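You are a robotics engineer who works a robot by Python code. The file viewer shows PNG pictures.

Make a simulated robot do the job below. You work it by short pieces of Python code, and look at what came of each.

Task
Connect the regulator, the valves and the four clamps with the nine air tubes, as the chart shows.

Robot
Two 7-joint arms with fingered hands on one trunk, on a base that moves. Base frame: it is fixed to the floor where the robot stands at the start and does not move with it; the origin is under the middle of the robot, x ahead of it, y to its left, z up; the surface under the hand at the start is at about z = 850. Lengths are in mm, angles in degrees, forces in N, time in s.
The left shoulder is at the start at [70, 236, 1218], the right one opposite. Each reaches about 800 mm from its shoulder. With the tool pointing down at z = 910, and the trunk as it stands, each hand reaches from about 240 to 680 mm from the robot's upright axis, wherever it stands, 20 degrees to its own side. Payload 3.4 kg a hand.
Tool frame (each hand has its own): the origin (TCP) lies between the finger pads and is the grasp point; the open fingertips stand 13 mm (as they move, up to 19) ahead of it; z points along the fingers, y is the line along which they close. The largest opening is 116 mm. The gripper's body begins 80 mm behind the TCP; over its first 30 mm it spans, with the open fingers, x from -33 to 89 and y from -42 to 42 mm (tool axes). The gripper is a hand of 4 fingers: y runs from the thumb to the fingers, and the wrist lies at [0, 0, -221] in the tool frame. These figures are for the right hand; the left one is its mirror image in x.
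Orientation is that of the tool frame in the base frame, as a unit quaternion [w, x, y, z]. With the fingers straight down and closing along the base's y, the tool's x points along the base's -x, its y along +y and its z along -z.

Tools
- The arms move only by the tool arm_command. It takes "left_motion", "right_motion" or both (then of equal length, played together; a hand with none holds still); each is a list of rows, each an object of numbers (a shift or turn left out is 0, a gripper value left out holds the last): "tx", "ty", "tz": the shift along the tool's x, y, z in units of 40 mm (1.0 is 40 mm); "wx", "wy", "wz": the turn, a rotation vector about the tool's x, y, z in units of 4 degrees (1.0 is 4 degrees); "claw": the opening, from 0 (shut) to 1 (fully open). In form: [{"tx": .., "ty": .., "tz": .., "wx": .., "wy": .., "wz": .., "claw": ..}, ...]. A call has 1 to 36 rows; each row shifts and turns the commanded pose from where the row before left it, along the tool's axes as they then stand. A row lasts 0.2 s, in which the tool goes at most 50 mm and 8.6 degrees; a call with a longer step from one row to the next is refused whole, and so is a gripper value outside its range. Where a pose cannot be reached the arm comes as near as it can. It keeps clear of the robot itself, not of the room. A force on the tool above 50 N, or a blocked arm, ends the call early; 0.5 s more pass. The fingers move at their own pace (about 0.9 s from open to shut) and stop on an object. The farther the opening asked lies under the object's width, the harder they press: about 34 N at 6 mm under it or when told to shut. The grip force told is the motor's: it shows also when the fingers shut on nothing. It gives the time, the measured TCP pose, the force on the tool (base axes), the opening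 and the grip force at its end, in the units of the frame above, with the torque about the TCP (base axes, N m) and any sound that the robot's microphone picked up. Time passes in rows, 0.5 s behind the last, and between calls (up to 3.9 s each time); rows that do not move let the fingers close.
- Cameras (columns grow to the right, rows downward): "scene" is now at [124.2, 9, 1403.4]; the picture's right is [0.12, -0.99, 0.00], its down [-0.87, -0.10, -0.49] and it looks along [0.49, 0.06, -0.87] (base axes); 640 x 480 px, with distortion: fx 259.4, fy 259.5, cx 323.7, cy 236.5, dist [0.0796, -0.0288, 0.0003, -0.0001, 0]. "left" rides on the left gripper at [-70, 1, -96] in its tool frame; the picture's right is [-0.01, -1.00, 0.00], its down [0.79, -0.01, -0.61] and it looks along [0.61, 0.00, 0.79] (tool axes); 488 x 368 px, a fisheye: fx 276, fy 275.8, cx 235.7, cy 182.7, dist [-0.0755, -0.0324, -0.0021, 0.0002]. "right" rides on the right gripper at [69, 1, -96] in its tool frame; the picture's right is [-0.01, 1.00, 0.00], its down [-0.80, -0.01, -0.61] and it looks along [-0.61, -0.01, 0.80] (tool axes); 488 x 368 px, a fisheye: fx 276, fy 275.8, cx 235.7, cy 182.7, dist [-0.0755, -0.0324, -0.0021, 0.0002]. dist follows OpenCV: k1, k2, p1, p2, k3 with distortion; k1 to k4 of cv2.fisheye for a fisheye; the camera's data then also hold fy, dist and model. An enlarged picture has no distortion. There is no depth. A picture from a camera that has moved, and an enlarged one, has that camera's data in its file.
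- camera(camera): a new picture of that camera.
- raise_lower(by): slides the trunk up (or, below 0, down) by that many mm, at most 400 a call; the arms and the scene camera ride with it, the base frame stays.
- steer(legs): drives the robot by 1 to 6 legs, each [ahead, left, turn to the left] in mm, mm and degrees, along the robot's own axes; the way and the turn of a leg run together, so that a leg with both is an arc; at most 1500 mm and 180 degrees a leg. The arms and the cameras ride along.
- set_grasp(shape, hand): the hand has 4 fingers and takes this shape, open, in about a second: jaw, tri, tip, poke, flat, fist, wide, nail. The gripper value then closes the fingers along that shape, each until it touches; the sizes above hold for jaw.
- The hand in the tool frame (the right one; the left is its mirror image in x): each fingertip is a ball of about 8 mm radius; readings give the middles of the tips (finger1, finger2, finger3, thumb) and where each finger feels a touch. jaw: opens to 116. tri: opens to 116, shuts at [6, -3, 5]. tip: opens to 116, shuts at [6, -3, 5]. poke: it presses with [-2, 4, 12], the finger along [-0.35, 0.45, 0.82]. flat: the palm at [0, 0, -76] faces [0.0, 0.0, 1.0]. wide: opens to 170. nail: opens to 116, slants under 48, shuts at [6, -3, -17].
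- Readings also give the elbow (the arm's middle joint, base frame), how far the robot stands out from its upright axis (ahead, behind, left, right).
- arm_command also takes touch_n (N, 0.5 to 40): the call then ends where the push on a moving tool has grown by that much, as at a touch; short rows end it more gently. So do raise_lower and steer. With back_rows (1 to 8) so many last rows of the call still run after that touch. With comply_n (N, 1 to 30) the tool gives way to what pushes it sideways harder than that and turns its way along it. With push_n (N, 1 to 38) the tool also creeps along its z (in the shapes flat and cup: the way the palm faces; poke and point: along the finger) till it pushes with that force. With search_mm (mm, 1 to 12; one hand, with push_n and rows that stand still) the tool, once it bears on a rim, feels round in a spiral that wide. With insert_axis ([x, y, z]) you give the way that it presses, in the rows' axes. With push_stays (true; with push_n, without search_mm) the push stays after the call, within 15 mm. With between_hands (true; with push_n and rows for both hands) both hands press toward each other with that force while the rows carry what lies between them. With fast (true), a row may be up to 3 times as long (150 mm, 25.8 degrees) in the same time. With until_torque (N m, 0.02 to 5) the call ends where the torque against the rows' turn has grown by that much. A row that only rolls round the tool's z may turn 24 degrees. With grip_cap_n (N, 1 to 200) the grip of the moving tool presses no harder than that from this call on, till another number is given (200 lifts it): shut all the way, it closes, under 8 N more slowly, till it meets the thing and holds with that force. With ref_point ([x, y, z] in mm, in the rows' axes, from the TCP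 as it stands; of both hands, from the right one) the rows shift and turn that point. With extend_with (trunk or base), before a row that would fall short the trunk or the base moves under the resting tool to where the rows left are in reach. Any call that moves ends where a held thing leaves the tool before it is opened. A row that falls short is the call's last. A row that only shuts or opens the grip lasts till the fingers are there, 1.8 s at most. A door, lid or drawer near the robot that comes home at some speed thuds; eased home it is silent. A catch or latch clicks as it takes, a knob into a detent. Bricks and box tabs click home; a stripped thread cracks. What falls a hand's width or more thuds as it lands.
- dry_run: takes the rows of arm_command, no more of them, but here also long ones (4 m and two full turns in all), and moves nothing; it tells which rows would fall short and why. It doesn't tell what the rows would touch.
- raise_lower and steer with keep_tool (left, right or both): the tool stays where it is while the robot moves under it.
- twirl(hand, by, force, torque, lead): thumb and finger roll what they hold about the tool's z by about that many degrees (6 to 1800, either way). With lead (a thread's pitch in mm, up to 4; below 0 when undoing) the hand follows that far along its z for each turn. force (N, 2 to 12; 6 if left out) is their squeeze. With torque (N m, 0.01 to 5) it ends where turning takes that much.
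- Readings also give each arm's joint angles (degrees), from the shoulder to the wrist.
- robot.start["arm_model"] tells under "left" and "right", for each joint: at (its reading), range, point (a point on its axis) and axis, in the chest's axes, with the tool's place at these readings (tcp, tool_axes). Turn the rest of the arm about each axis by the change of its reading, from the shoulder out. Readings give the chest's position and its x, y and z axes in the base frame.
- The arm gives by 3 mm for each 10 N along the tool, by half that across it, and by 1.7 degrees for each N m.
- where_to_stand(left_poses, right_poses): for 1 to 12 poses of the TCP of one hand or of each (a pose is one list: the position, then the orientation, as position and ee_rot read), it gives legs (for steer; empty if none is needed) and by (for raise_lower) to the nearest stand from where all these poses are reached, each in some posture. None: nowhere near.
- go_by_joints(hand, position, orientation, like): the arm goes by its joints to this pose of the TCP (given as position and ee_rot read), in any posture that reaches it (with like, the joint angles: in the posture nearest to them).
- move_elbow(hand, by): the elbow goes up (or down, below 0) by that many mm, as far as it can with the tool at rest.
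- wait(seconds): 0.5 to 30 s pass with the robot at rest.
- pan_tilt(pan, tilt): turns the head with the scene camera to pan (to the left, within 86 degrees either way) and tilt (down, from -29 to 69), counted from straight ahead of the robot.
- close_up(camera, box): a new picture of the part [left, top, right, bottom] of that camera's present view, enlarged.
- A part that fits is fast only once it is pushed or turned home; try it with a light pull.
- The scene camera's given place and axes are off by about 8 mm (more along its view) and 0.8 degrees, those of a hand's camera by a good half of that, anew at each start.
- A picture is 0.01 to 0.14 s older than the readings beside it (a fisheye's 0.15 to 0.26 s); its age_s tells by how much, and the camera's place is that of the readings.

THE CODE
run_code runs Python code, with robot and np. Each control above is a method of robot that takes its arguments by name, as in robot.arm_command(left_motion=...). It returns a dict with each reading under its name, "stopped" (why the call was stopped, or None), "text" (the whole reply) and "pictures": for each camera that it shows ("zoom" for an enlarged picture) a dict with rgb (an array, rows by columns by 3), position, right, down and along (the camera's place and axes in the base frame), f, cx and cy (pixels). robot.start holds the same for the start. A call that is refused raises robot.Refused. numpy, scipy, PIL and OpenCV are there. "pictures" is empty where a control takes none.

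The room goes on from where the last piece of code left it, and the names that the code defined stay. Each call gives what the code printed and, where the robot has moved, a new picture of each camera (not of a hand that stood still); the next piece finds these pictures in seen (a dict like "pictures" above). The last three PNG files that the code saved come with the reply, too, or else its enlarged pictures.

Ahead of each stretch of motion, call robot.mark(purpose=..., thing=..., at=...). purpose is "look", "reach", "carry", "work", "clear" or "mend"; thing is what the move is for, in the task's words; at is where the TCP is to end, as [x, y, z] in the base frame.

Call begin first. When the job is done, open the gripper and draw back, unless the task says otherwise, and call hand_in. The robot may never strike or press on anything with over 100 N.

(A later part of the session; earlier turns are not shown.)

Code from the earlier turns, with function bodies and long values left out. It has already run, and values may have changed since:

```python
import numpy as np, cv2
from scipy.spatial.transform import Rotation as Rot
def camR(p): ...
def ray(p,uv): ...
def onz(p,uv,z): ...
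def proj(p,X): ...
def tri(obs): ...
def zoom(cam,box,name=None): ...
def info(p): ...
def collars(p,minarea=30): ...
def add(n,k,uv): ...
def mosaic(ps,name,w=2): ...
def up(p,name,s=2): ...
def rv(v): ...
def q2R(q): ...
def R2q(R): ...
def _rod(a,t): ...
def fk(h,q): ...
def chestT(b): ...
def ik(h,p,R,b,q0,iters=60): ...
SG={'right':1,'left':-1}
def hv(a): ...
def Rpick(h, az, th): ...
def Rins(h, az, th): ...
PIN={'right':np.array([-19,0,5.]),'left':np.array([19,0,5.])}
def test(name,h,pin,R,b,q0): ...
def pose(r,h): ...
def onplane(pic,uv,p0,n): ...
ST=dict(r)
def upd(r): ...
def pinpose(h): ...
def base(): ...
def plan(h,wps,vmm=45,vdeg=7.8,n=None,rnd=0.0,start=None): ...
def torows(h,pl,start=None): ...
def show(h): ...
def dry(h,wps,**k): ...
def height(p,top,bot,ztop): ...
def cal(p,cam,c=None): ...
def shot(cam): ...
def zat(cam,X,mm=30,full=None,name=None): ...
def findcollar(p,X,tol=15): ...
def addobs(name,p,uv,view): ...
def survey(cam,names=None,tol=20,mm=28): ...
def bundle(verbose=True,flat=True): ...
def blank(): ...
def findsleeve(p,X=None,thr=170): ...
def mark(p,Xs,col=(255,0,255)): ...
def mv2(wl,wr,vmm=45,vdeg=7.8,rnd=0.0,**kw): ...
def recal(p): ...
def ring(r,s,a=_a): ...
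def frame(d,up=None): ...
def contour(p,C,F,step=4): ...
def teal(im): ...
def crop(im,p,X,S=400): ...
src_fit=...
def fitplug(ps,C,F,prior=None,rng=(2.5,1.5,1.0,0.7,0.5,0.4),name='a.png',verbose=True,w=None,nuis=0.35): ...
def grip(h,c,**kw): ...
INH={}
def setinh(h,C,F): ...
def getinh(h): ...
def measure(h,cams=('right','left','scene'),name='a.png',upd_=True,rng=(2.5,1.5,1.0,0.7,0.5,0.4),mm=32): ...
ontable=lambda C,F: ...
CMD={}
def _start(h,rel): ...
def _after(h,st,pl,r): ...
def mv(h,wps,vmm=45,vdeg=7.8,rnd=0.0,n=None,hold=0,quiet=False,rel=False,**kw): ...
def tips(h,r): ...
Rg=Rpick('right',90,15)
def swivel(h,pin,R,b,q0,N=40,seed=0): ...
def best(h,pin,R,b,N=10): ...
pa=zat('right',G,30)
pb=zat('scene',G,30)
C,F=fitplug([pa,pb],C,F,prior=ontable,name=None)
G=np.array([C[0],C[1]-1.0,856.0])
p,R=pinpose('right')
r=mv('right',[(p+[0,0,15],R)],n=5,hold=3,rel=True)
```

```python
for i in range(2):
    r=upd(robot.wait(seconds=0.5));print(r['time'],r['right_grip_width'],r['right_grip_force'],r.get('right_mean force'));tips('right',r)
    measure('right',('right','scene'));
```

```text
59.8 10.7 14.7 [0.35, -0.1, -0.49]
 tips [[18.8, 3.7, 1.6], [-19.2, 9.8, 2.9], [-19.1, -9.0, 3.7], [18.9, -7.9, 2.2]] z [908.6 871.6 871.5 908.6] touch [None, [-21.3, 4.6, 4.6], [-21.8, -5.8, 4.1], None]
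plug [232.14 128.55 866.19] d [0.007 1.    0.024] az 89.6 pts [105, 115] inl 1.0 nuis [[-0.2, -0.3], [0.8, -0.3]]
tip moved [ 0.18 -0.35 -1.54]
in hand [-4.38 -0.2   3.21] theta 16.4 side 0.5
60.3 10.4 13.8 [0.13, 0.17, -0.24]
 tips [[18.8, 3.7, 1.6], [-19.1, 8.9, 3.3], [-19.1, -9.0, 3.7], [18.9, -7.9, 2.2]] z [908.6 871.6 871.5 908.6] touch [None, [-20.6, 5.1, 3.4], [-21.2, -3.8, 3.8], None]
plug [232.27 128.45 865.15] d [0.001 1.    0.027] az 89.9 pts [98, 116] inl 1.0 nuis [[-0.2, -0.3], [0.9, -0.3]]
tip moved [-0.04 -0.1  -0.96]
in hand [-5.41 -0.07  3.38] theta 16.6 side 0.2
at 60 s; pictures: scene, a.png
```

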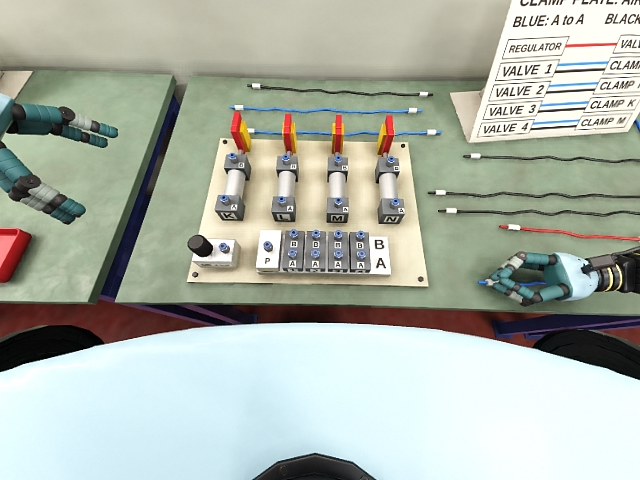

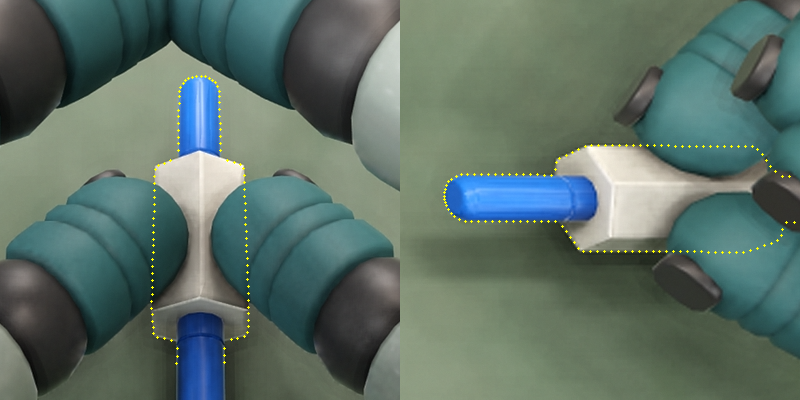

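```python
r=upd(robot.arm_command(right_motion=[{'tx':0.0}],grip_cap_n=3));print(r['time'],r['right_grip_width'],r['right_grip_force']);tips('right',r)
ims=[]
measure('right',('right','scene'),name=None);ims.append(zat('right',pinpose('right')[0],20))
for i in range(3):
    r=upd(robot.wait(seconds=0.5));print(r['time'],r['right_grip_width'],r['right_grip_force'],r.get('right_mean force'));tips('right',r)
    measure('right',('right','scene'),name=None);ims.append(zat('right',pinpose('right')[0],20))
mosaic([i['rgb'][100:400] for i in ims],'a.png',2)
```

```text
61.1 9.1 0.0
 tips [[19.2, 4.3, 2.4], [-18.7, 7.7, 2.6], [-18.9, -7.3, 1.7], [19.0, -10.0, 4.1]] z [908.8 872.1 872.2 908.2] touch None
plug [231.58 128.87 863.06] d [0.006 1.    0.023] az 89.7 pts [96, 113] inl 1.0 nuis [[0.4, 0.0], [-0.5, 1.0]]
tip moved [-0.46  0.52 -2.2 ]
in hand [-7.3  -0.65  4.43] theta 16.4 side 0.4
61.6 8.6 0.1 [0.38, -0.22, 0.22]
 tips [[18.6, 12.5, 5.1], [-19.5, 11.3, 3.9], [-20.0, -11.1, 4.4], [19.4, -12.2, 3.7]] z [907.5 871.  870.5 908.7] touch None
plug [232.04 131.93 857.05] d [0.002 1.    0.025] az 89.9 pts [61, 155] inl 0.96 nuis [[-0.0, -0.2], [3.2, -0.0]]
tip moved [ 0.25  3.05 -5.93]
in hand [-12.3   -0.28   8.94] theta 16.5 side 0.2
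62.1 8.6 0.0 [0.71, -0.06, 0.28]
 tips [[18.6, 12.5, 5.1], [-19.5, 11.3, 3.9], [-19.4, -12.2, 5.3], [19.4, -12.2, 3.7]] z [907.5 871.  870.8 908.7] touch None
plug [232.02 131.56 857.15] d [0.001 1.    0.027] az 90.0 pts [71, 163] inl 0.95 nuis [[0.0, -0.2], [2.8, -0.0]]
tip moved [-0.06 -0.37  0.14]
in hand [-12.3   -0.3    8.56] theta 16.6 side 0.1
62.7 8.7 0.1 [0.16, -0.42, -0.34]
 tips [[18.6, 12.5, 5.1], [-19.5, 11.3, 3.9], [-19.4, -12.2, 5.3], [19.4, -12.2, 3.7]] z [907.5 871.  870.8 908.7] touch None
plug [232.   131.58 857.28] d [0.    1.    0.028] az 90.0 pts [71, 163] inl 0.95 nuis [[0.0, -0.2], [2.7, -0.0]]
tip moved [-0.02  0.03  0.14]
in hand [-12.17  -0.32   8.55] theta 16.6 side 0.1
at 63 s; pictures: scene, a.png
```

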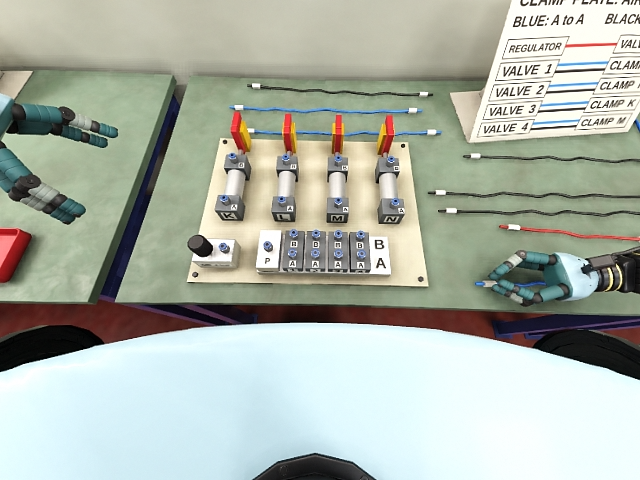

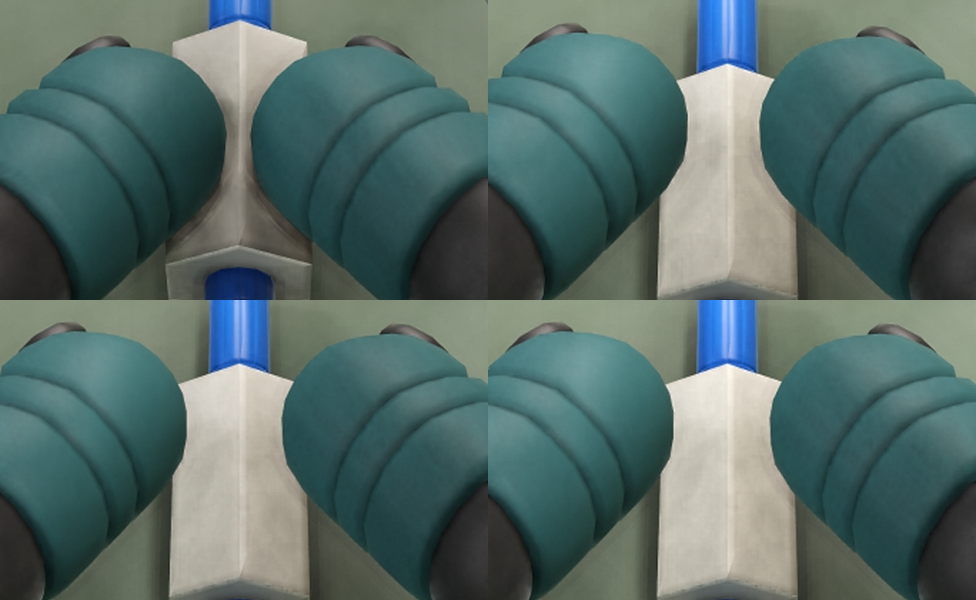

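```python
p,R=pinpose('right');pa=zat('right',p+[0,3,-14],30)
C,F=fitplug([pa],(232,130,856),frame(hv(90)),prior=ontable,name=None)
G=np.array([C[0],C[1]-1.0,856.0])
grip('right',0.17)
r=mv('right',[(G+[0,0,4],Rg)],n=3,rel=True,quiet=True)
r=mv('right',[(G-[0,0,2],Rg)],n=8,touch_n=2,rel=True);tips('right',r)
ims=[zat('right',pinpose('right')[0],20)]
r=grip('right',0.07,grip_cap_n=3);tips('right',r)
for i in range(3):
    ims.append(zat('right',pinpose('right')[0],20))
    r=upd(robot.wait(seconds=0.5));print(r['time'],r['right_grip_width'],r['right_grip_force'],r.get('right_mean force'));tips('right',r)
mosaic([i['rgb'][100:400] for i in ims],'a.png',2);print(ims[0]['f'])
```

```text
plug [231.92 128.87 856.16] d [ 0.005  1.    -0.011] az 89.7 pts [127] inl 1.0 nuis [[-0.0, -0.0]]
right pinch [232.4 126.5 871.3] z [-0.002  0.966 -0.26 ] F [0.6, -0.3, -0.3] w 20.1 gf 0.1 q [30.4, 90.7, -85.8, 86.1, -9.1, 82.4, 124.7] elbow [62.7, -34.8, 1197.4]
 tips [[19.2, 18.4, 4.9], [-20.0, 17.0, 4.0], [-19.3, -18.3, 5.4], [19.3, -18.3, 4.5]] touch None
STOPPED: stopped in row 7 (right hand): the force on the tool changed by as much as was asked; the commanded pose now lies on the row's line, as far along as the tool got
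right pinch [233.2 126.7 856.6] z [ 0.001  0.965 -0.262] F [-0.2, 0.7, 3.1] w 19.6 gf 0.1 q [29.5, 88.0, -86.3, 83.3, -8.9, 82.5, 122.9] elbow [66.5, -29.1, 1182.5]
  err [ 1.2 -1.2  2.6] [-0.17 -0.34  0.04]
 tips [[19.2, 18.4, 4.9], [-18.8, 18.0, 4.7], [-19.3, -18.3, 5.4], [19.3, -18.3, 4.5]] z [893.6 856.9 856.1 893.5] touch [None, [-25.4, 18.2, 7.9], [-25.0, -17.4, 10.0], None]
right pinch [232.9 126.8 856.6] z [-0.     0.966 -0.259] F [-0.3, -0.1, 2.2] w 11.1 gf 2.8 q [29.4, 88.1, -86.3, 83.3, -8.9, 82.5, 122.9] elbow [66.5, -29.1, 1182.5]
 tips [[19.4, 8.8, 3.2], [-18.9, 12.6, 5.7], [-18.3, -14.2, 5.0], [18.4, -10.5, 2.7]] touch [None, [-20.8, 7.2, 5.1], [-20.7, -10.1, 6.6], None]
 tips [[19.4, 8.8, 3.2], [-18.9, 12.6, 5.7], [-18.3, -14.2, 5.0], [18.4, -10.5, 2.7]] z [894.2 856.6 857.1 893.2] touch [None, [-20.8, 7.2, 5.1], [-20.7, -10.1, 6.6], None]
67.6 11.2 3.0 [-0.37, 0.74, 2.33]
 tips [[19.4, 8.8, 3.2], [-18.9, 12.6, 5.7], [-18.3, -14.2, 5.0], [18.4, -10.5, 2.7]] z [894.2 856.6 857.1 893.2] touch [None, [-20.5, 7.5, 3.5], [-20.7, -9.4, 6.0], None]
68.1 11.2 3.3 [-0.2, 0.59, 1.79]
 tips [[19.4, 8.8, 3.2], [-18.9, 12.6, 5.7], [-18.3, -14.2, 5.0], [18.4, -10.5, 2.7]] z [894.2 856.6 857.1 893.2] touch [None, [-20.4, 8.2, 4.8], [-20.2, -10.5, 6.4], None]
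68.6 11.2 2.9 [-0.46, 0.24, 1.88]
 tips [[19.4, 8.8, 3.2], [-18.9, 12.6, 5.7], [-18.3, -14.2, 5.0], [18.4, -10.5, 2.7]] z [894.2 856.6 857.1 893.2] touch [None, [-21.4, 7.5, 5.3], [-21.4, -9.0, 6.4], None]
1614.6
at 69 s; pictures: scene, right, a.png
```

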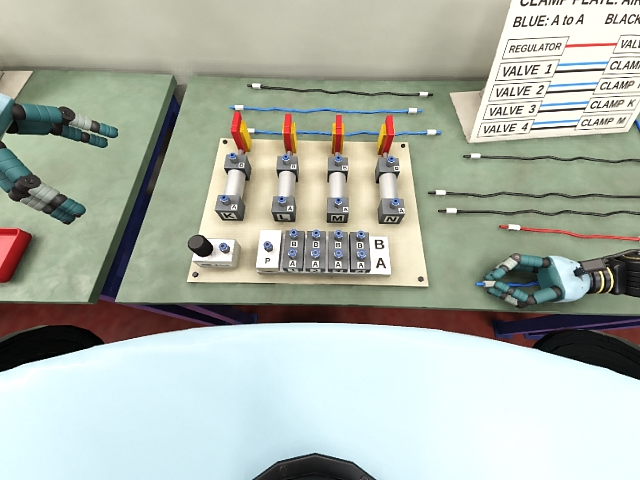

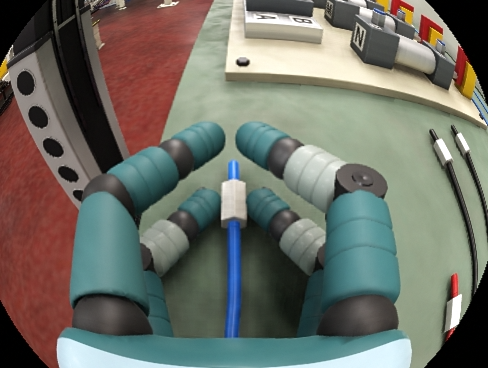

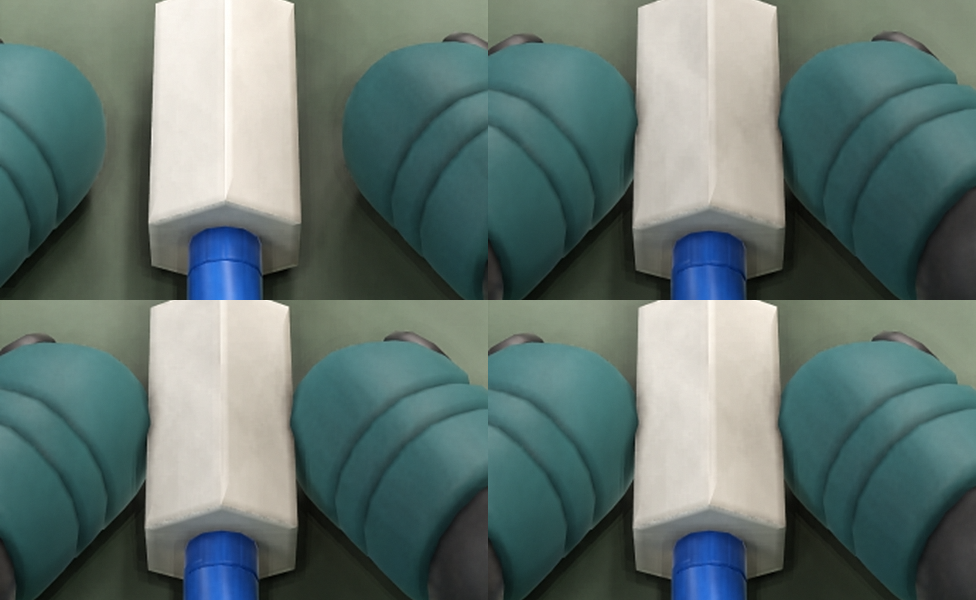

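```python
p,R=pinpose('right');setinh('right',p+[-1,2,-0.7],frame(hv(90)))
measure('right',('right','scene'),name=None)
r=mv('right',[(p+[0,0,15],R)],n=3,rel=True);tips('right',r)
ims=[]
for i in range(4):
    measure('right',('right','scene'),name=None);ims.append(zat('right',pinpose('right')[0],20))
    if i<3: r=upd(robot.wait(seconds=1.0));print(r['time'],r['right_grip_width'],r['right_grip_force'],r.get('right_mean force'));tips('right',r)
mosaic([i['rgb'][100:400] for i in ims],'a.png',2)
```

```text
in hand [-0.15 -1.    2.11] theta 15.0 side 0.1
plug [231.38 127.77 855.52] d [-0.003  1.     0.005] az 90.2 pts [130, 118] inl 1.0 nuis [[-0.3, -0.2], [0.3, -0.4]]
tip moved [-0.63 -1.04 -0.19]
in hand [-0.74 -1.56  1.19] theta 15.3 side -0.1
right pinch [232.8 128.3 872.1] z [-0.     0.966 -0.259] F [0.0, -0.4, 0.2] w 11.2 gf 3.3 q [29.9, 90.8, -85.5, 86.3, -9.0, 82.3, 124.1] elbow [62.3, -31.8, 1197.9]
  err [-0.1  1.5  0.5] [ 0.  0. -0.]
 tips [[19.4, 8.8, 3.2], [-18.9, 12.6, 5.7], [-18.6, -12.9, 5.0], [18.4, -10.5, 2.7]] z [909.7 872.1 872.4 908.7] touch [None, [-20.2, 7.1, 4.7], [-19.4, -6.6, 4.3], None]
plug [231.45 128.55 870.21] d [-0.     0.999  0.049] az 90.0 pts [133, 115] inl 1.0 nuis [[-0.2, -0.3], [1.5, -0.3]]
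tip moved [ 0.24 -0.76  0.44]
in hand [-1.71 -1.39  0.7 ] theta 17.8 side 0.1
70.6 11.2 3.1 [0.15, -0.08, 0.01]
 tips [[19.4, 8.8, 3.2], [-18.9, 12.6, 5.7], [-18.6, -12.9, 5.0], [18.4, -10.5, 2.7]] z [909.6 872.  872.3 908.6] touch [None, [-19.8, 7.1, 4.4], [-19.7, -6.1, 5.5], None]
plug [231.57 128.52 870.16] d [-0.     0.999  0.054] az 90.0 pts [133, 115] inl 0.97 nuis [[-0.2, -0.3], [1.6, -0.3]]
tip moved [0.02 0.06 0.19]
in hand [-1.65 -1.38  0.76] theta 18.1 side 0.1
71.6 11.2 3.0 [-0.09, -0.22, -0.19]
 tips [[19.4, 8.8, 3.2], [-18.9, 12.6, 5.7], [-18.6, -12.9, 5.0], [18.4, -10.5, 2.7]] z [909.6 872.  872.3 908.6] touch [None, [-20.3, 7.1, 5.5], [-19.6, -6.9, 4.8], None]
plug [231.57 128.54 870.12] d [0.    0.999 0.054] az 90.0 pts [132, 115] inl 0.97 nuis [[-0.2, -0.3], [1.6, -0.3]]
tip moved [ 0.01  0.03 -0.03]
in hand [-1.67 -1.37  0.79] theta 18.1 side 0.1
72.6 11.2 3.2 [-0.14, 0.11, -0.11]
 tips [[19.4, 8.8, 3.2], [-18.9, 12.6, 5.7], [-18.6, -12.9, 5.0], [18.4, -10.5, 2.7]] z [909.6 872.  872.3 908.6] touch [None, [-20.0, 7.4, 5.9], [-20.9, -6.8, 5.2], None]
plug [231.57 128.52 870.13] d [0.    0.999 0.053] az 90.0 pts [134, 114] inl 0.97 nuis [[-0.2, -0.3], [1.6, -0.3]]
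tip moved [ 0.   -0.02 -0.02]
in hand [-1.67 -1.37  0.77] theta 18.0 side 0.1
at 73 s; pictures: scene, right, a.png
```

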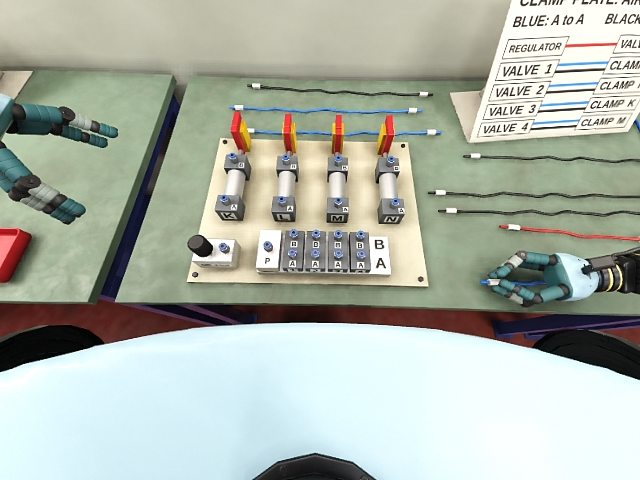

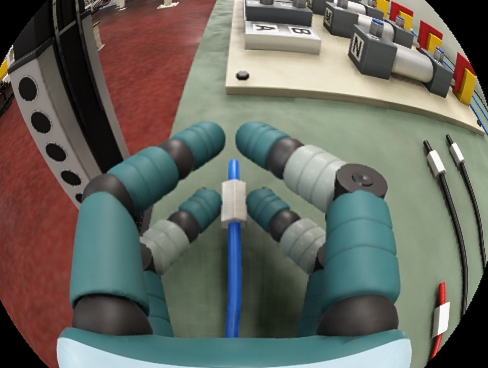

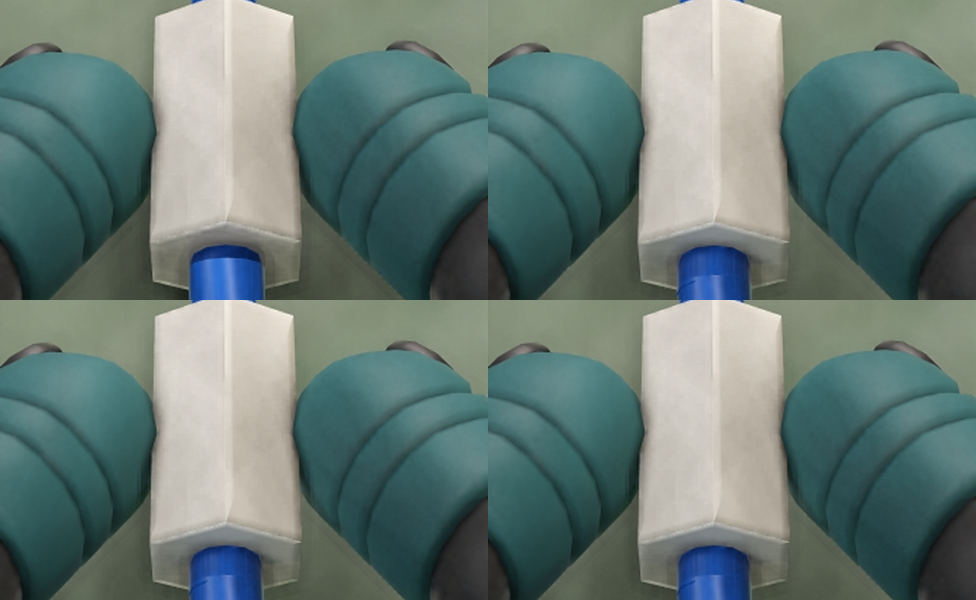

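```python
CMD['right']=pose(ST,'right')
p,R=pinpose('right')
robot.mark(purpose='carry',thing='blue air tube',at=[276,515,960])
r=mv('right',[(p+[0,20,50],R),(p+[15,110,110],R)],vmm=30,rnd=0.5);tips('right',r)
measure('right',('right','scene','left'),rng=(5,3.5,2.5,1.5,1,0.6));
```

```text
right pinch [247.7 238.2 985. ] z [ 0.001  0.965 -0.262] F [0.4, -0.2, -0.8] w 11.1 gf 2.5 q [33.6, 106.7, -74.8, 121.7, -8.1, 64.9, 140.9] elbow [24.6, -26.7, 1262.6]
  err [-0.2 -0.   3. ] [-0.18  0.05 -0.06]
 tips [[19.1, 8.7, 3.1], [-18.9, 12.6, 5.7], [-18.6, -12.9, 5.0], [18.4, -10.5, 2.7]] z [1022.3  984.9  985.3 1021.6] touch [None, [-20.2, 7.1, 6.2], [-20.0, -6.4, 6.4], None]
plug [246.53 237.36 981.32] d [0.003 0.949 0.315] az 89.8 pts [151, 8, 3] inl 0.94 nuis [[-0.1, 0.2], [-0.1, -7.1], [-0.1, 0.1]]
tip moved [ 0.23 -2.52  5.79]
in hand [-3.7  -1.2   0.19] theta 33.6 side 0.3
at 75 s; pictures: scene, right, a.png
```

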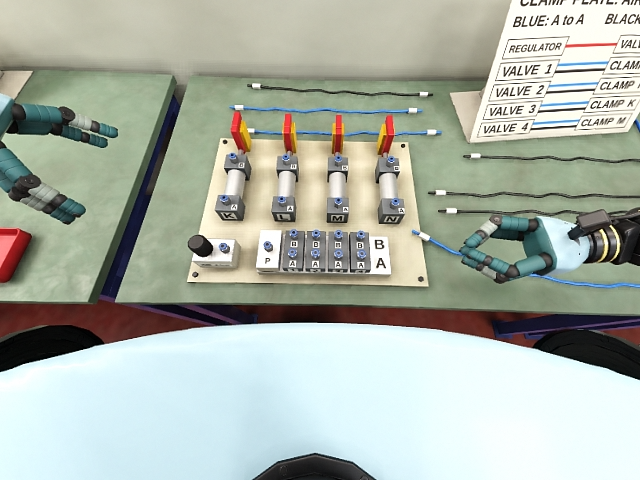

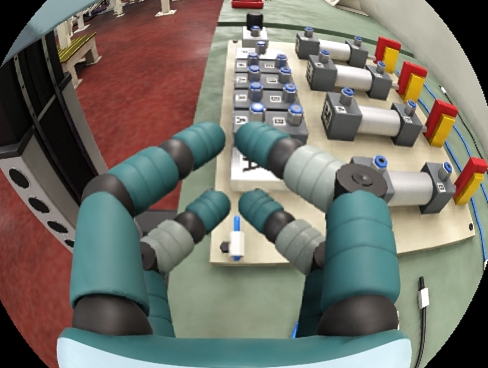

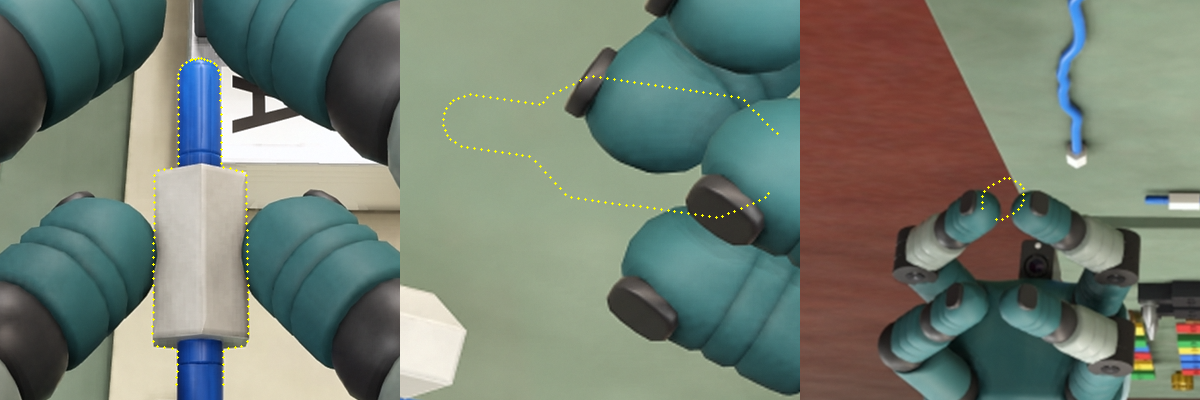

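```python
r=upd(robot.wait(seconds=1.0));print(r['time'])
s=shot('scene');X=onz(s,(424,237),865);print(X)
pa=zat('scene',X,60);pb=zat('right',X,60);pc=zat('left',X,80);mosaic([pa,pb,pc],'a.png',3)
zoom('scene',[400,190,640,330],'b.png');
```

```text
76.4
[334.45456369 247.35375293 865.        ]
at 76 s; pictures: scene, a.png, b.png
```

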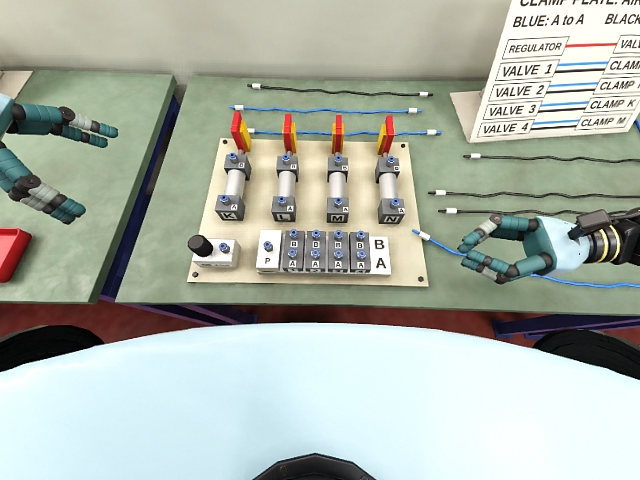

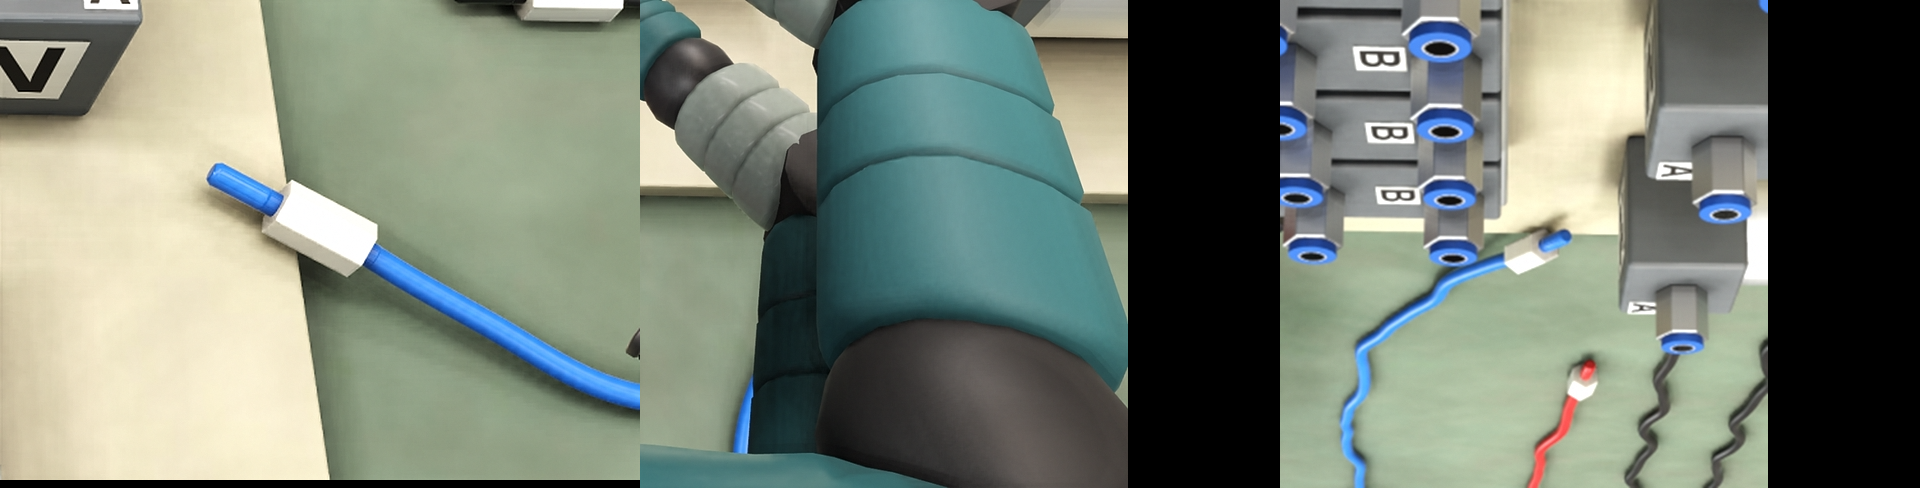

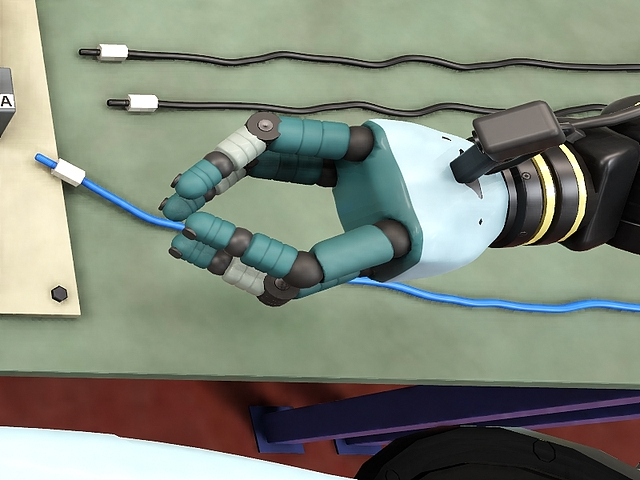

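```python
survey('right',tol=6);survey('scene',tol=3);survey('left',tol=3);V=bundle();print(V.round(1)[-8:])
pa,pc=recal(pa),recal(pc)
Xs,res=tri([(pa,(320,228)),(pc,(250,252))]);Xt,res2=tri([(pa,(212,174)),(pc,(287,236))]);print(Xs,res,Xt,res2)
pa=zat('scene',Xs,32);pc=zat('left',Xs,45)
bst=None
for ro in (0,20,40):
    C,F=fitplug([pa,pc],Xs,frame(Xt-Xs)@rv([0,0,np.radians(ro)]),name=f'r{ro}.png');print(np.degrees(Rot.from_matrix(frame(F[:,2]).T@F).as_rotvec()[2]))
```

```text
right ['3A:5.9', '3B:6.0', '4A:5.2', '4B:5.3', 'NA:4.6', 'NB:5.3']
scene ['1A:0.4', '1B:0.4', '2A:0.4', '2B:0.4', '3A:0.4', '3B:0.4', '4A:0.4', '4B:0.5', 'KA:0.4', 'KB:0.4', 'LA:0.4', 'LB:0.5', 'MA:0.5', 'MB:0.6', 'NA:0.6', 'NB:0.7', 'P:0.4', 'R:0.3']
left ['1A:1.0', '1B:1.1', '2A:1.2', '2B:1.1', '3A:1.2', '3B:1.1', '4A:1.1', '4B:1.1', 'KA:0.7', 'KB:0.7', 'LA:0.8', 'LB:0.7', 'MA:0.7', 'MB:0.6', 'P:0.9', 'R:0.7']
rms 0.06 max 0.22 R 9
scene [ 1.5  0.1 -1.4  1.9  4.3 -8.1]
left [ 1.4  1.7 13.6 -4.9  1.1 -0.9]
right [-1.4 -1.7 -2.5  0.8  6.3  3.2]
views [0.5 1.1 0.8 3.  1.1 0.7]
{'1A': [276.1, 533.0, 926.4], '1B': [318.0, 532.0, 926.4], '2A': [275.0, 488.1, 926.4], '2B': [316.9, 487.1, 926.4], '3A': [273.9, 443.2, 926.4], '3B': [315.8, 442.2, 926.4], '4A': [272.8, 398.3, 926.4], '4B': [314.7, 397.3, 926.4], 'KA': [397.3, 679.7, 929.3], 'KB': [509.0, 677.0, 929.3], 'LA': [394.5, 560.1, 929.3], 'LB': [506.1, 557.4, 929.3], 'MA': [391.6, 440.3, 929.3], 'MB': [503.3, 437.6, 929.3], 'NA': [388.8, 320.6, 929.3], 'NB': [500.5, 317.8, 929.2], 'P': [292.2, 582.5, 926.4], 'R': [289.3, 667.4, 926.4], 'ridgeF': [234.3, 133.4, 863.8], 'ridgeR': [233.9, 111.3, 863.9]}
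[[-0.5  0.1 -0.4  0.1 -0.8  0.1]
 [-0.  -0.1 -0.   0.3  0.3 -0.1]
 [-0.2 -0.2 -0.6  0.7 -0.9  0.5]
 [ 0.1  0.1 -0.1  0.1  0.6  0.4]
 [-0.1  0.6  0.8 -3.  -0.4 -0.1]
 [ 0.4 -1.1 -0.1  2.2  0.9 -0.3]
 [-0.  -0.1 -0.   0.4  0.2 -0.1]
 [ 0.1  0.1  0.  -0.  -0.2 -0.2]]
[336.39289326 248.62956909 867.31548399] [0.2 0.2] [349.839881   272.52735224 869.67649989] [0.7 0.7]
plug [337.95 246.48 862.02] d [0.465 0.876 0.126] az 62.1 pts [194, 45] inl 0.89 nuis [[-0.1, -0.4], [-1.2, 3.9]]
2.485535515830041
plug [338.06 246.4  861.79] d [0.465 0.876 0.125] az 62.0 pts [194, 45] inl 0.88 nuis [[-0.1, -0.4], [-1.3, 4.1]]
2.3219167722056344
plug [337.89 246.54 862.14] d [0.466 0.876 0.125] az 62.0 pts [193, 45] inl 0.9 nuis [[-0.1, -0.4], [-1.2, 3.8]]
62.676975960928246
at 76 s; pictures: r0.png, r20.png, r40.png
```

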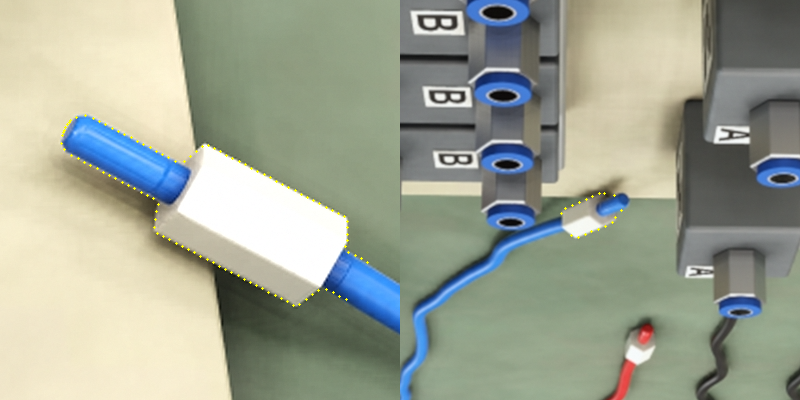

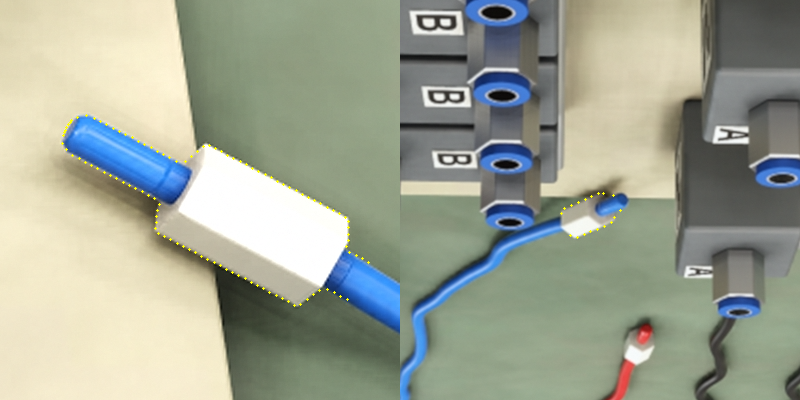

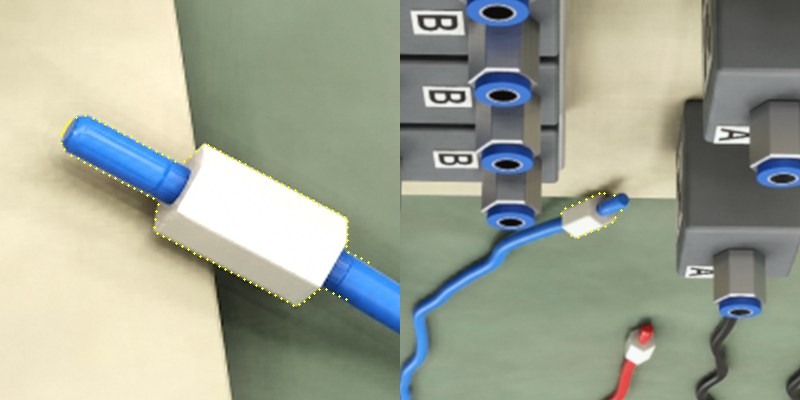

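```python
src_fit2=src_fit.replace("""r.append(((proj(p,C1+sh(p,n)+k[:,:3]@F1.T)-tg)*k[:,5:7]).sum(1)/pxmm/0.15*wt)""","""e=((proj(p,C1+sh(p,n)+k[:,:3]@F1.T)-tg)*k[:,5:7]).sum(1)/pxmm/sc;r.append(np.sign(e)*np.sqrt(np.log1p(e*e))*wt*sc/0.2)""").replace("        def f(x):","        sc=max(0.15,rg*0.3)\n        def f(x):").replace(",loss='soft_l1' if rg>1 else 'cauchy',f_scale=1.0","").replace("np.repeat(x[6:]/nuis,9)/3","x[6:]/nuis*1.5").replace("np.repeat(prior(C1,F1),25)/5","prior(C1,F1)").replace("(np.abs(s.fun)<1.5)","(np.abs(s.fun)<0.8)")
exec(src_fit2)
C,F=fitplug([pa,pc],Xs,frame(Xt-Xs),name='a.png')
print('plate edge',onz(pa,[(282,40),(310,400)],859.5).round(1))
az=np.degrees(np.arctan2(F[1,2],F[0,2]));Rg=Rpick('right',az,13);G=C-4*F[:,2]
test('g','right',G,Rg,base(),ST['right_joint angles'])
robot.mark(purpose='mend',thing='blue air tube',at=(G-Rg@PIN['right']).round(1).tolist())
CMD['right']=pose(ST,'right')
mv('right',[(G+[-12,-22,60],Rg,0.17),(G+[0,0,12],Rg,0.17)],vmm=30,rnd=0.4,hold=2)
pa=zat('scene',C,32);pc=zat('left',C,45);pb=zat('right',C,32)
C,F=fitplug([pb,pa,pc],C,F,name='a.png')
```

```text
plug [336.63 248.25 866.42] d [0.462 0.877 0.132] az 62.2 pts [197, 46] inl 0.85 nuis [[-0.1, 0.2], [0.1, 0.3]]
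plate edge [[372.  245.4 859.5]
 [315.9 250.3 859.5]]
g              e=0.001 [ 32  87 -88 108  21  44 115] elbow [  67.  -31. 1180.] wrist [230.  52. 935.]
right pinch [335.5 246.4 875.4] z [ 0.454  0.862 -0.224] F [0.4, -0.3, 0.6] w 19.9 gf 0.2 q [32.0, 88.3, -88.0, 110.3, 20.8, 43.3, 115.2] elbow [67.6, -31.1, 1187.3]
  err [ 0.8  1.6 -2.5] [ 0.15  0.17 -0.04]
plug [336.2  248.47 866.71] d [0.474 0.873 0.115] az 61.5 pts [152, 102, 47] inl 0.87 nuis [[-0.5, 0.0], [0.3, 0.1], [0.5, 0.3]]
at 78 s; pictures: scene, right, a.png
```

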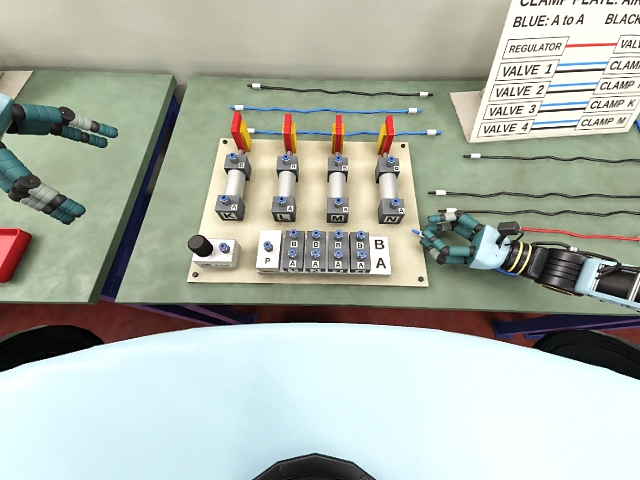

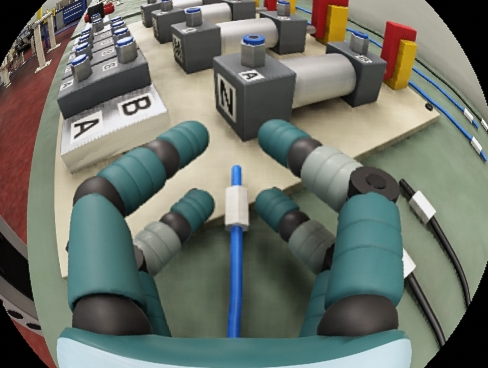

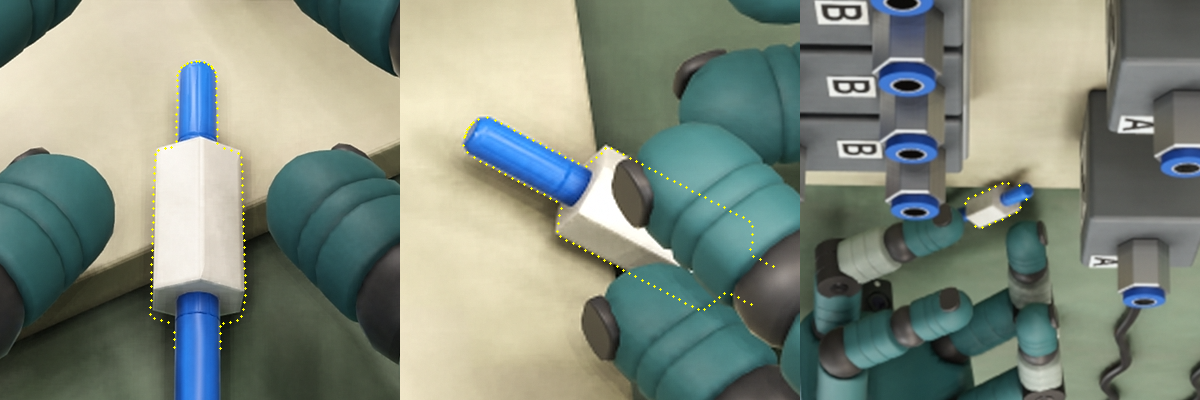

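```python
d=F[:,2];Rg=rv(d*np.radians(4))@Rpick('right',61.5,13);G=C-3*d+[-0.3,0.2,0]
mv('right',[(G+[0,0,4],Rg,0.15)],n=3,rel=True,quiet=True)
r=mv('right',[(G-[0,0,0.5],Rg)],n=6,touch_n=2,rel=True);tips('right',r)
r=grip('right',0.07,grip_cap_n=3);r=upd(robot.wait(seconds=0.5));tips('right',r)
setinh('right',C,F);measure('right',('right','scene','left'),name=None)
p,R=pinpose('right');r=mv('right',[(p+[-2,-4,8],R)],n=3,hold=1,rel=True);tips('right',r)
measure('right',('right','scene','left'),name='a.png');
```

```text
right pinch [334.4 245.5 865.4] z [ 0.441  0.868 -0.227] F [0.3, -0.3, 1.2] w 15.7 gf 0.0 q [31.8, 86.4, -88.1, 107.5, 19.4, 44.5, 119.8] elbow [71.6, -30.0, 1178.9]
  err [ 0.  -0.5 -0.5] [-0.17  0.09  0.22]
 tips [[19.1, 16.9, 5.0], [-19.7, 16.2, 5.1], [-18.6, -17.5, 5.1], [19.0, -17.2, 5.0]] z [901.2 863.6 867.  903.5] touch [None, None, [-24.7, -15.8, 6.1], None]
right pinch [334.4 245.6 865.4] z [ 0.442  0.868 -0.227] F [-0.7, 0.4, 1.4] w 13.4 gf 3.2 q [31.9, 86.4, -88.1, 107.5, 19.4, 44.5, 119.9] elbow [71.6, -30.0, 1178.9]
 tips [[19.1, 11.9, 3.5], [-18.9, 12.8, 3.9], [-18.6, -14.0, 4.6], [19.5, -11.7, 2.8]] touch [None, [-19.4, 6.1, 4.2], [-22.0, -10.9, 4.6], None]
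 tips [[19.1, 11.9, 3.5], [-18.9, 12.8, 3.9], [-18.6, -14.0, 4.6], [19.5, -11.7, 2.8]] z [901.9 864.9 866.9 904.1] touch [None, [-19.5, 6.8, 3.7], [-21.9, -10.3, 4.5], None]
in hand [2.04 0.14 2.95] theta 19.8 side 0.1
plug [334.47 249.5  867.54] d [0.481 0.87  0.108] az 61.0 pts [135, 105, 30] inl 0.84 nuis [[-0.5, -0.1], [0.4, 0.1], [0.4, 0.2]]
tip moved [-1.52  0.94  0.61]
in hand [ 2.73 -1.92  2.89] theta 19.4 side 0.6
right pinch [333.7 240.8 874. ] z [ 0.441  0.868 -0.227] F [0.7, -0.7, -0.2] w 13.3 gf 2.5 q [32.0, 88.1, -87.8, 108.8, 19.0, 44.8, 120.6] elbow [69.9, -30.2, 1188.4]
  err [ 1.3 -0.8  0.6] [-0.06 -0.04  0.08]
 tips [[19.1, 11.9, 3.5], [-18.9, 12.8, 3.9], [-18.6, -14.0, 4.6], [19.5, -11.7, 2.8]] z [910.5 873.5 875.5 912.7] touch [None, [-19.3, 5.9, 4.9], [-19.9, -6.3, 4.4], None]
plug [333.31 245.29 874.4 ] d [0.48  0.868 0.126] az 61.1 pts [130, 110, 30] inl 0.87 nuis [[-0.6, 0.1], [0.4, -0.2], [0.4, 0.1]]
tip moved [-0.48  0.55 -1.2 ]
in hand [ 1.07 -2.5   3.61] theta 20.5 side 0.6
at 88 s; pictures: scene, right, a.png
```

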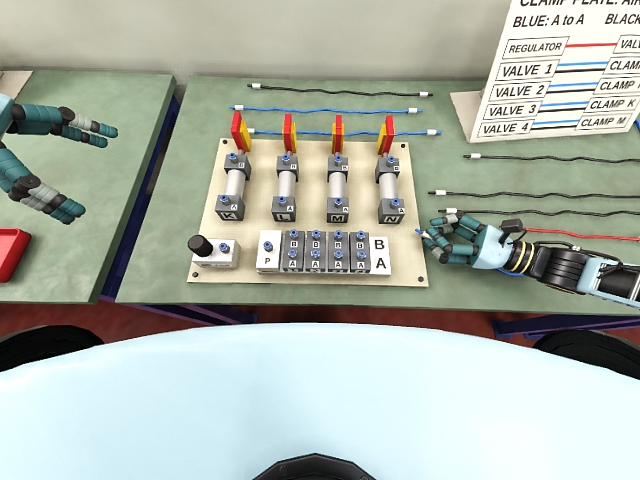

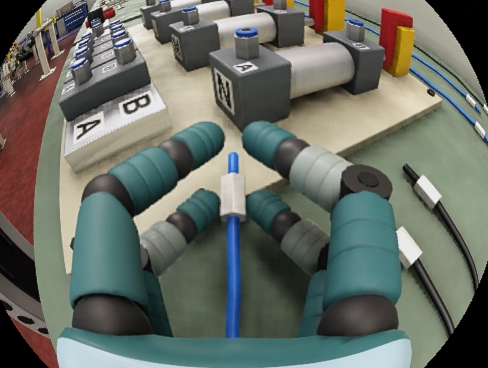

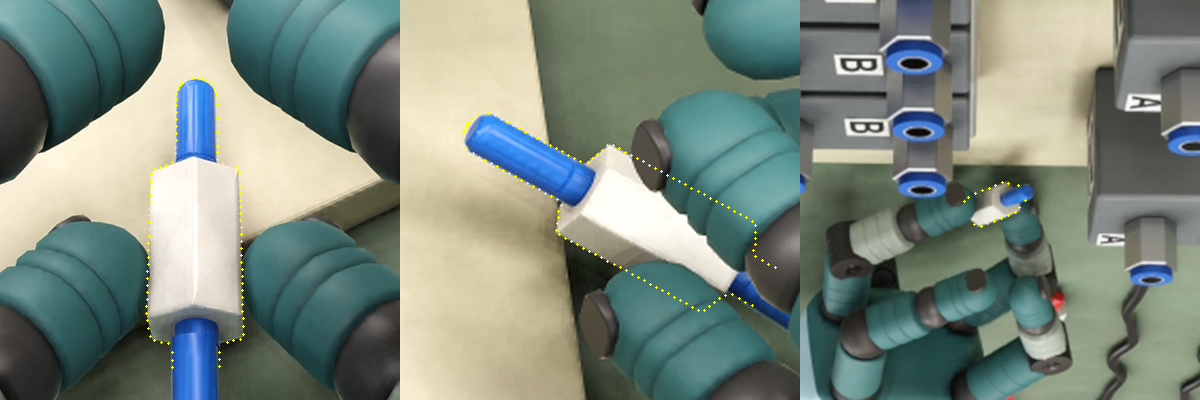

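```python
def delta(h):
    c,Fh=INH[h];c=c-PIN[h];d=Fh[:,2];n=np.cross([0,1,0],d)*SG[h];return -(c@n),c@d
def watch(h,n,dt=0.5,cams=('right','scene','left'),stop=3.0):
    for i in range(n):
        r=upd(robot.wait(seconds=dt));C,F=getinh(h);ps=[zat(c,C+F[:,2]*8,32) for c in cams]
        C1,F1=fitplug(ps,C,F,name='a.png' if i==n-1 else None,verbose=False);p,R=pose(ST,h);INH[h]=(R.T@(C1-p),R.T@F1);d=INH[h][1][:,2]
        print(r['time'],'w',r[h+'_grip_width'],'gf',r[h+'_grip_force'],'delta,s',np.round(delta(h),2),'th',np.degrees(np.arctan2(d[0]*SG[h],d[2])).round(1),'touch',r.get(h+'_touch'))
        if abs(delta(h)[0])>stop: break
print(delta('right'))
r=upd(robot.arm_command(right_motion=[{'tx':0.0}],grip_cap_n=14));print(r['time'],r['right_grip_width'],r['right_grip_force']);tips('right',r)
watch('right',6)
```

```text
(np.float64(0.2622041207765211), np.float64(3.729838188869416))
88.8 12.1 14.1
 tips [[19.0, 3.4, -0.2], [-18.6, 10.6, 3.3], [-18.5, -11.7, 3.8], [19.2, -6.7, 1.5]] z [911.9 874.1 875.6 912.4] touch [None, [-19.5, 5.7, 2.8], [-19.6, -7.3, 3.7], None]
89.3 w 12.1 gf 14.1 delta,s [0.32 3.11] th 22.0 touch [None, [-18.9, 5.6, 2.8], [-20.6, -6.2, 3.9], None]
89.8 w 12.1 gf 13.4 delta,s [0.24 3.1 ] th 21.7 touch [None, [-18.9, 6.1, 3.6], [-19.9, -7.1, 4.0], None]
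90.3 w 12.1 gf 13.5 delta,s [0.29 3.11] th 21.8 touch [None, [-19.1, 6.1, 3.3], [-20.1, -6.9, 4.3], None]
90.8 w 12.1 gf 13.9 delta,s [0.27 3.11] th 21.9 touch [None, [-18.3, 5.8, 3.3], [-19.8, -7.1, 4.3], None]
91.3 w 12.1 gf 14.1 delta,s [0.26 3.1 ] th 21.8 touch [None, [-18.8, 6.3, 2.6], [-20.6, -6.7, 4.0], None]
91.8 w 12.1 gf 13.8 delta,s [0.25 3.11] th 21.8 touch [None, [-18.8, 6.2, 2.6], [-19.7, -6.8, 3.8], None]
at 92 s; pictures: scene, a.png
```

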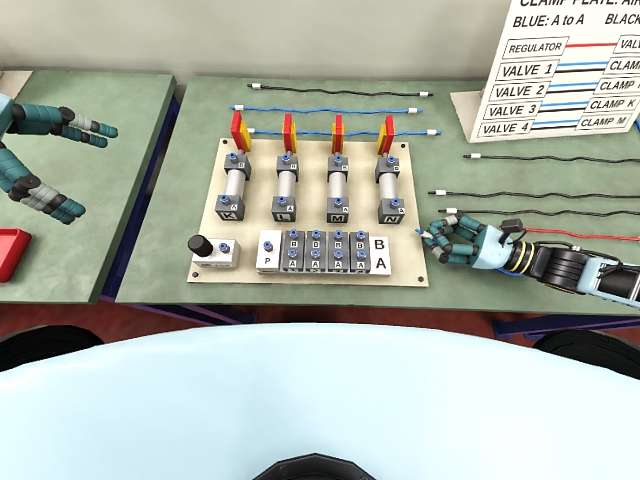

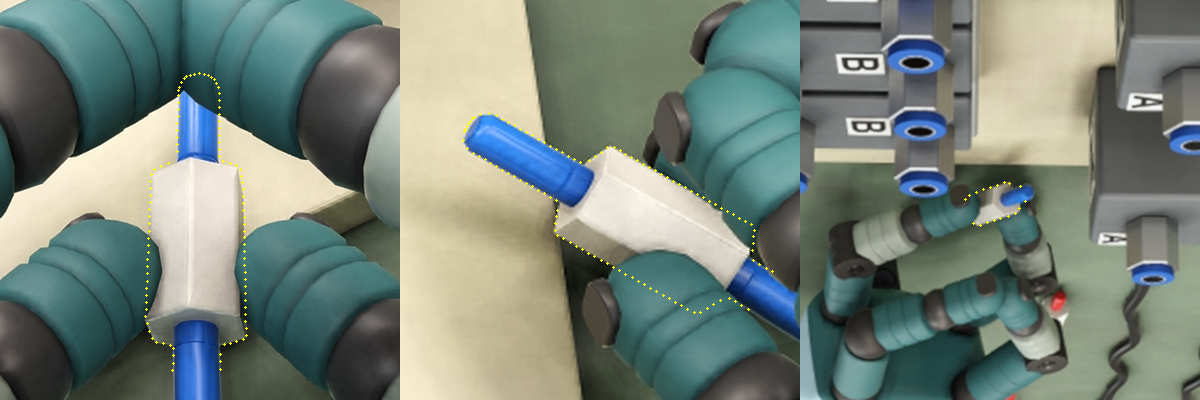

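```python
robot.mark(purpose='carry',thing='blue air tube',at=[276,515,960])
p,R=pinpose('right');CMD['right']=pose(ST,'right')
r=mv('right',[(p+[-20,10,90],R)],vmm=22);tips('right',r)
watch('right',4)
```

```text
right pinch [313.1 250.  963.1] z [ 0.442  0.867 -0.23 ] F [0.1, 0.4, -0.5] w 12.0 gf 13.7 q [40.8, 104.5, -89.4, 126.6, 15.5, 41.3, 129.3] elbow [19.7, -30.3, 1252.9]
  err [-0.6 -0.8 -0.9] [-0.08  0.14 -0.  ]
 tips [[19.0, 3.4, -0.2], [-18.1, 11.1, 2.7], [-18.5, -11.7, 3.8], [19.2, -6.7, 1.5]] z [1000.9  963.7  964.7 1001.5] touch [None, [-19.1, 5.5, 3.2], [-20.1, -7.6, 3.9], None]
94.2 w 12.0 gf 14.5 delta,s [-0.55  3.04] th 24.2 touch [None, [-18.9, 5.1, 2.4], [-20.1, -7.1, 3.9], None]
94.8 w 12.0 gf 14.4 delta,s [-0.43  3.03] th 24.5 touch [None, [-19.3, 6.2, 2.7], [-19.3, -7.8, 4.3], None]
95.3 w 12.0 gf 13.9 delta,s [-0.46  3.05] th 24.4 touch [None, [-18.9, 6.1, 3.4], [-19.8, -6.3, 3.9], None]
95.8 w 12.0 gf 13.9 delta,s [-0.44  3.05] th 24.5 touch [None, [-18.5, 6.6, 3.1], [-20.8, -7.0, 4.1], None]
at 96 s; pictures: scene, right, a.png
```

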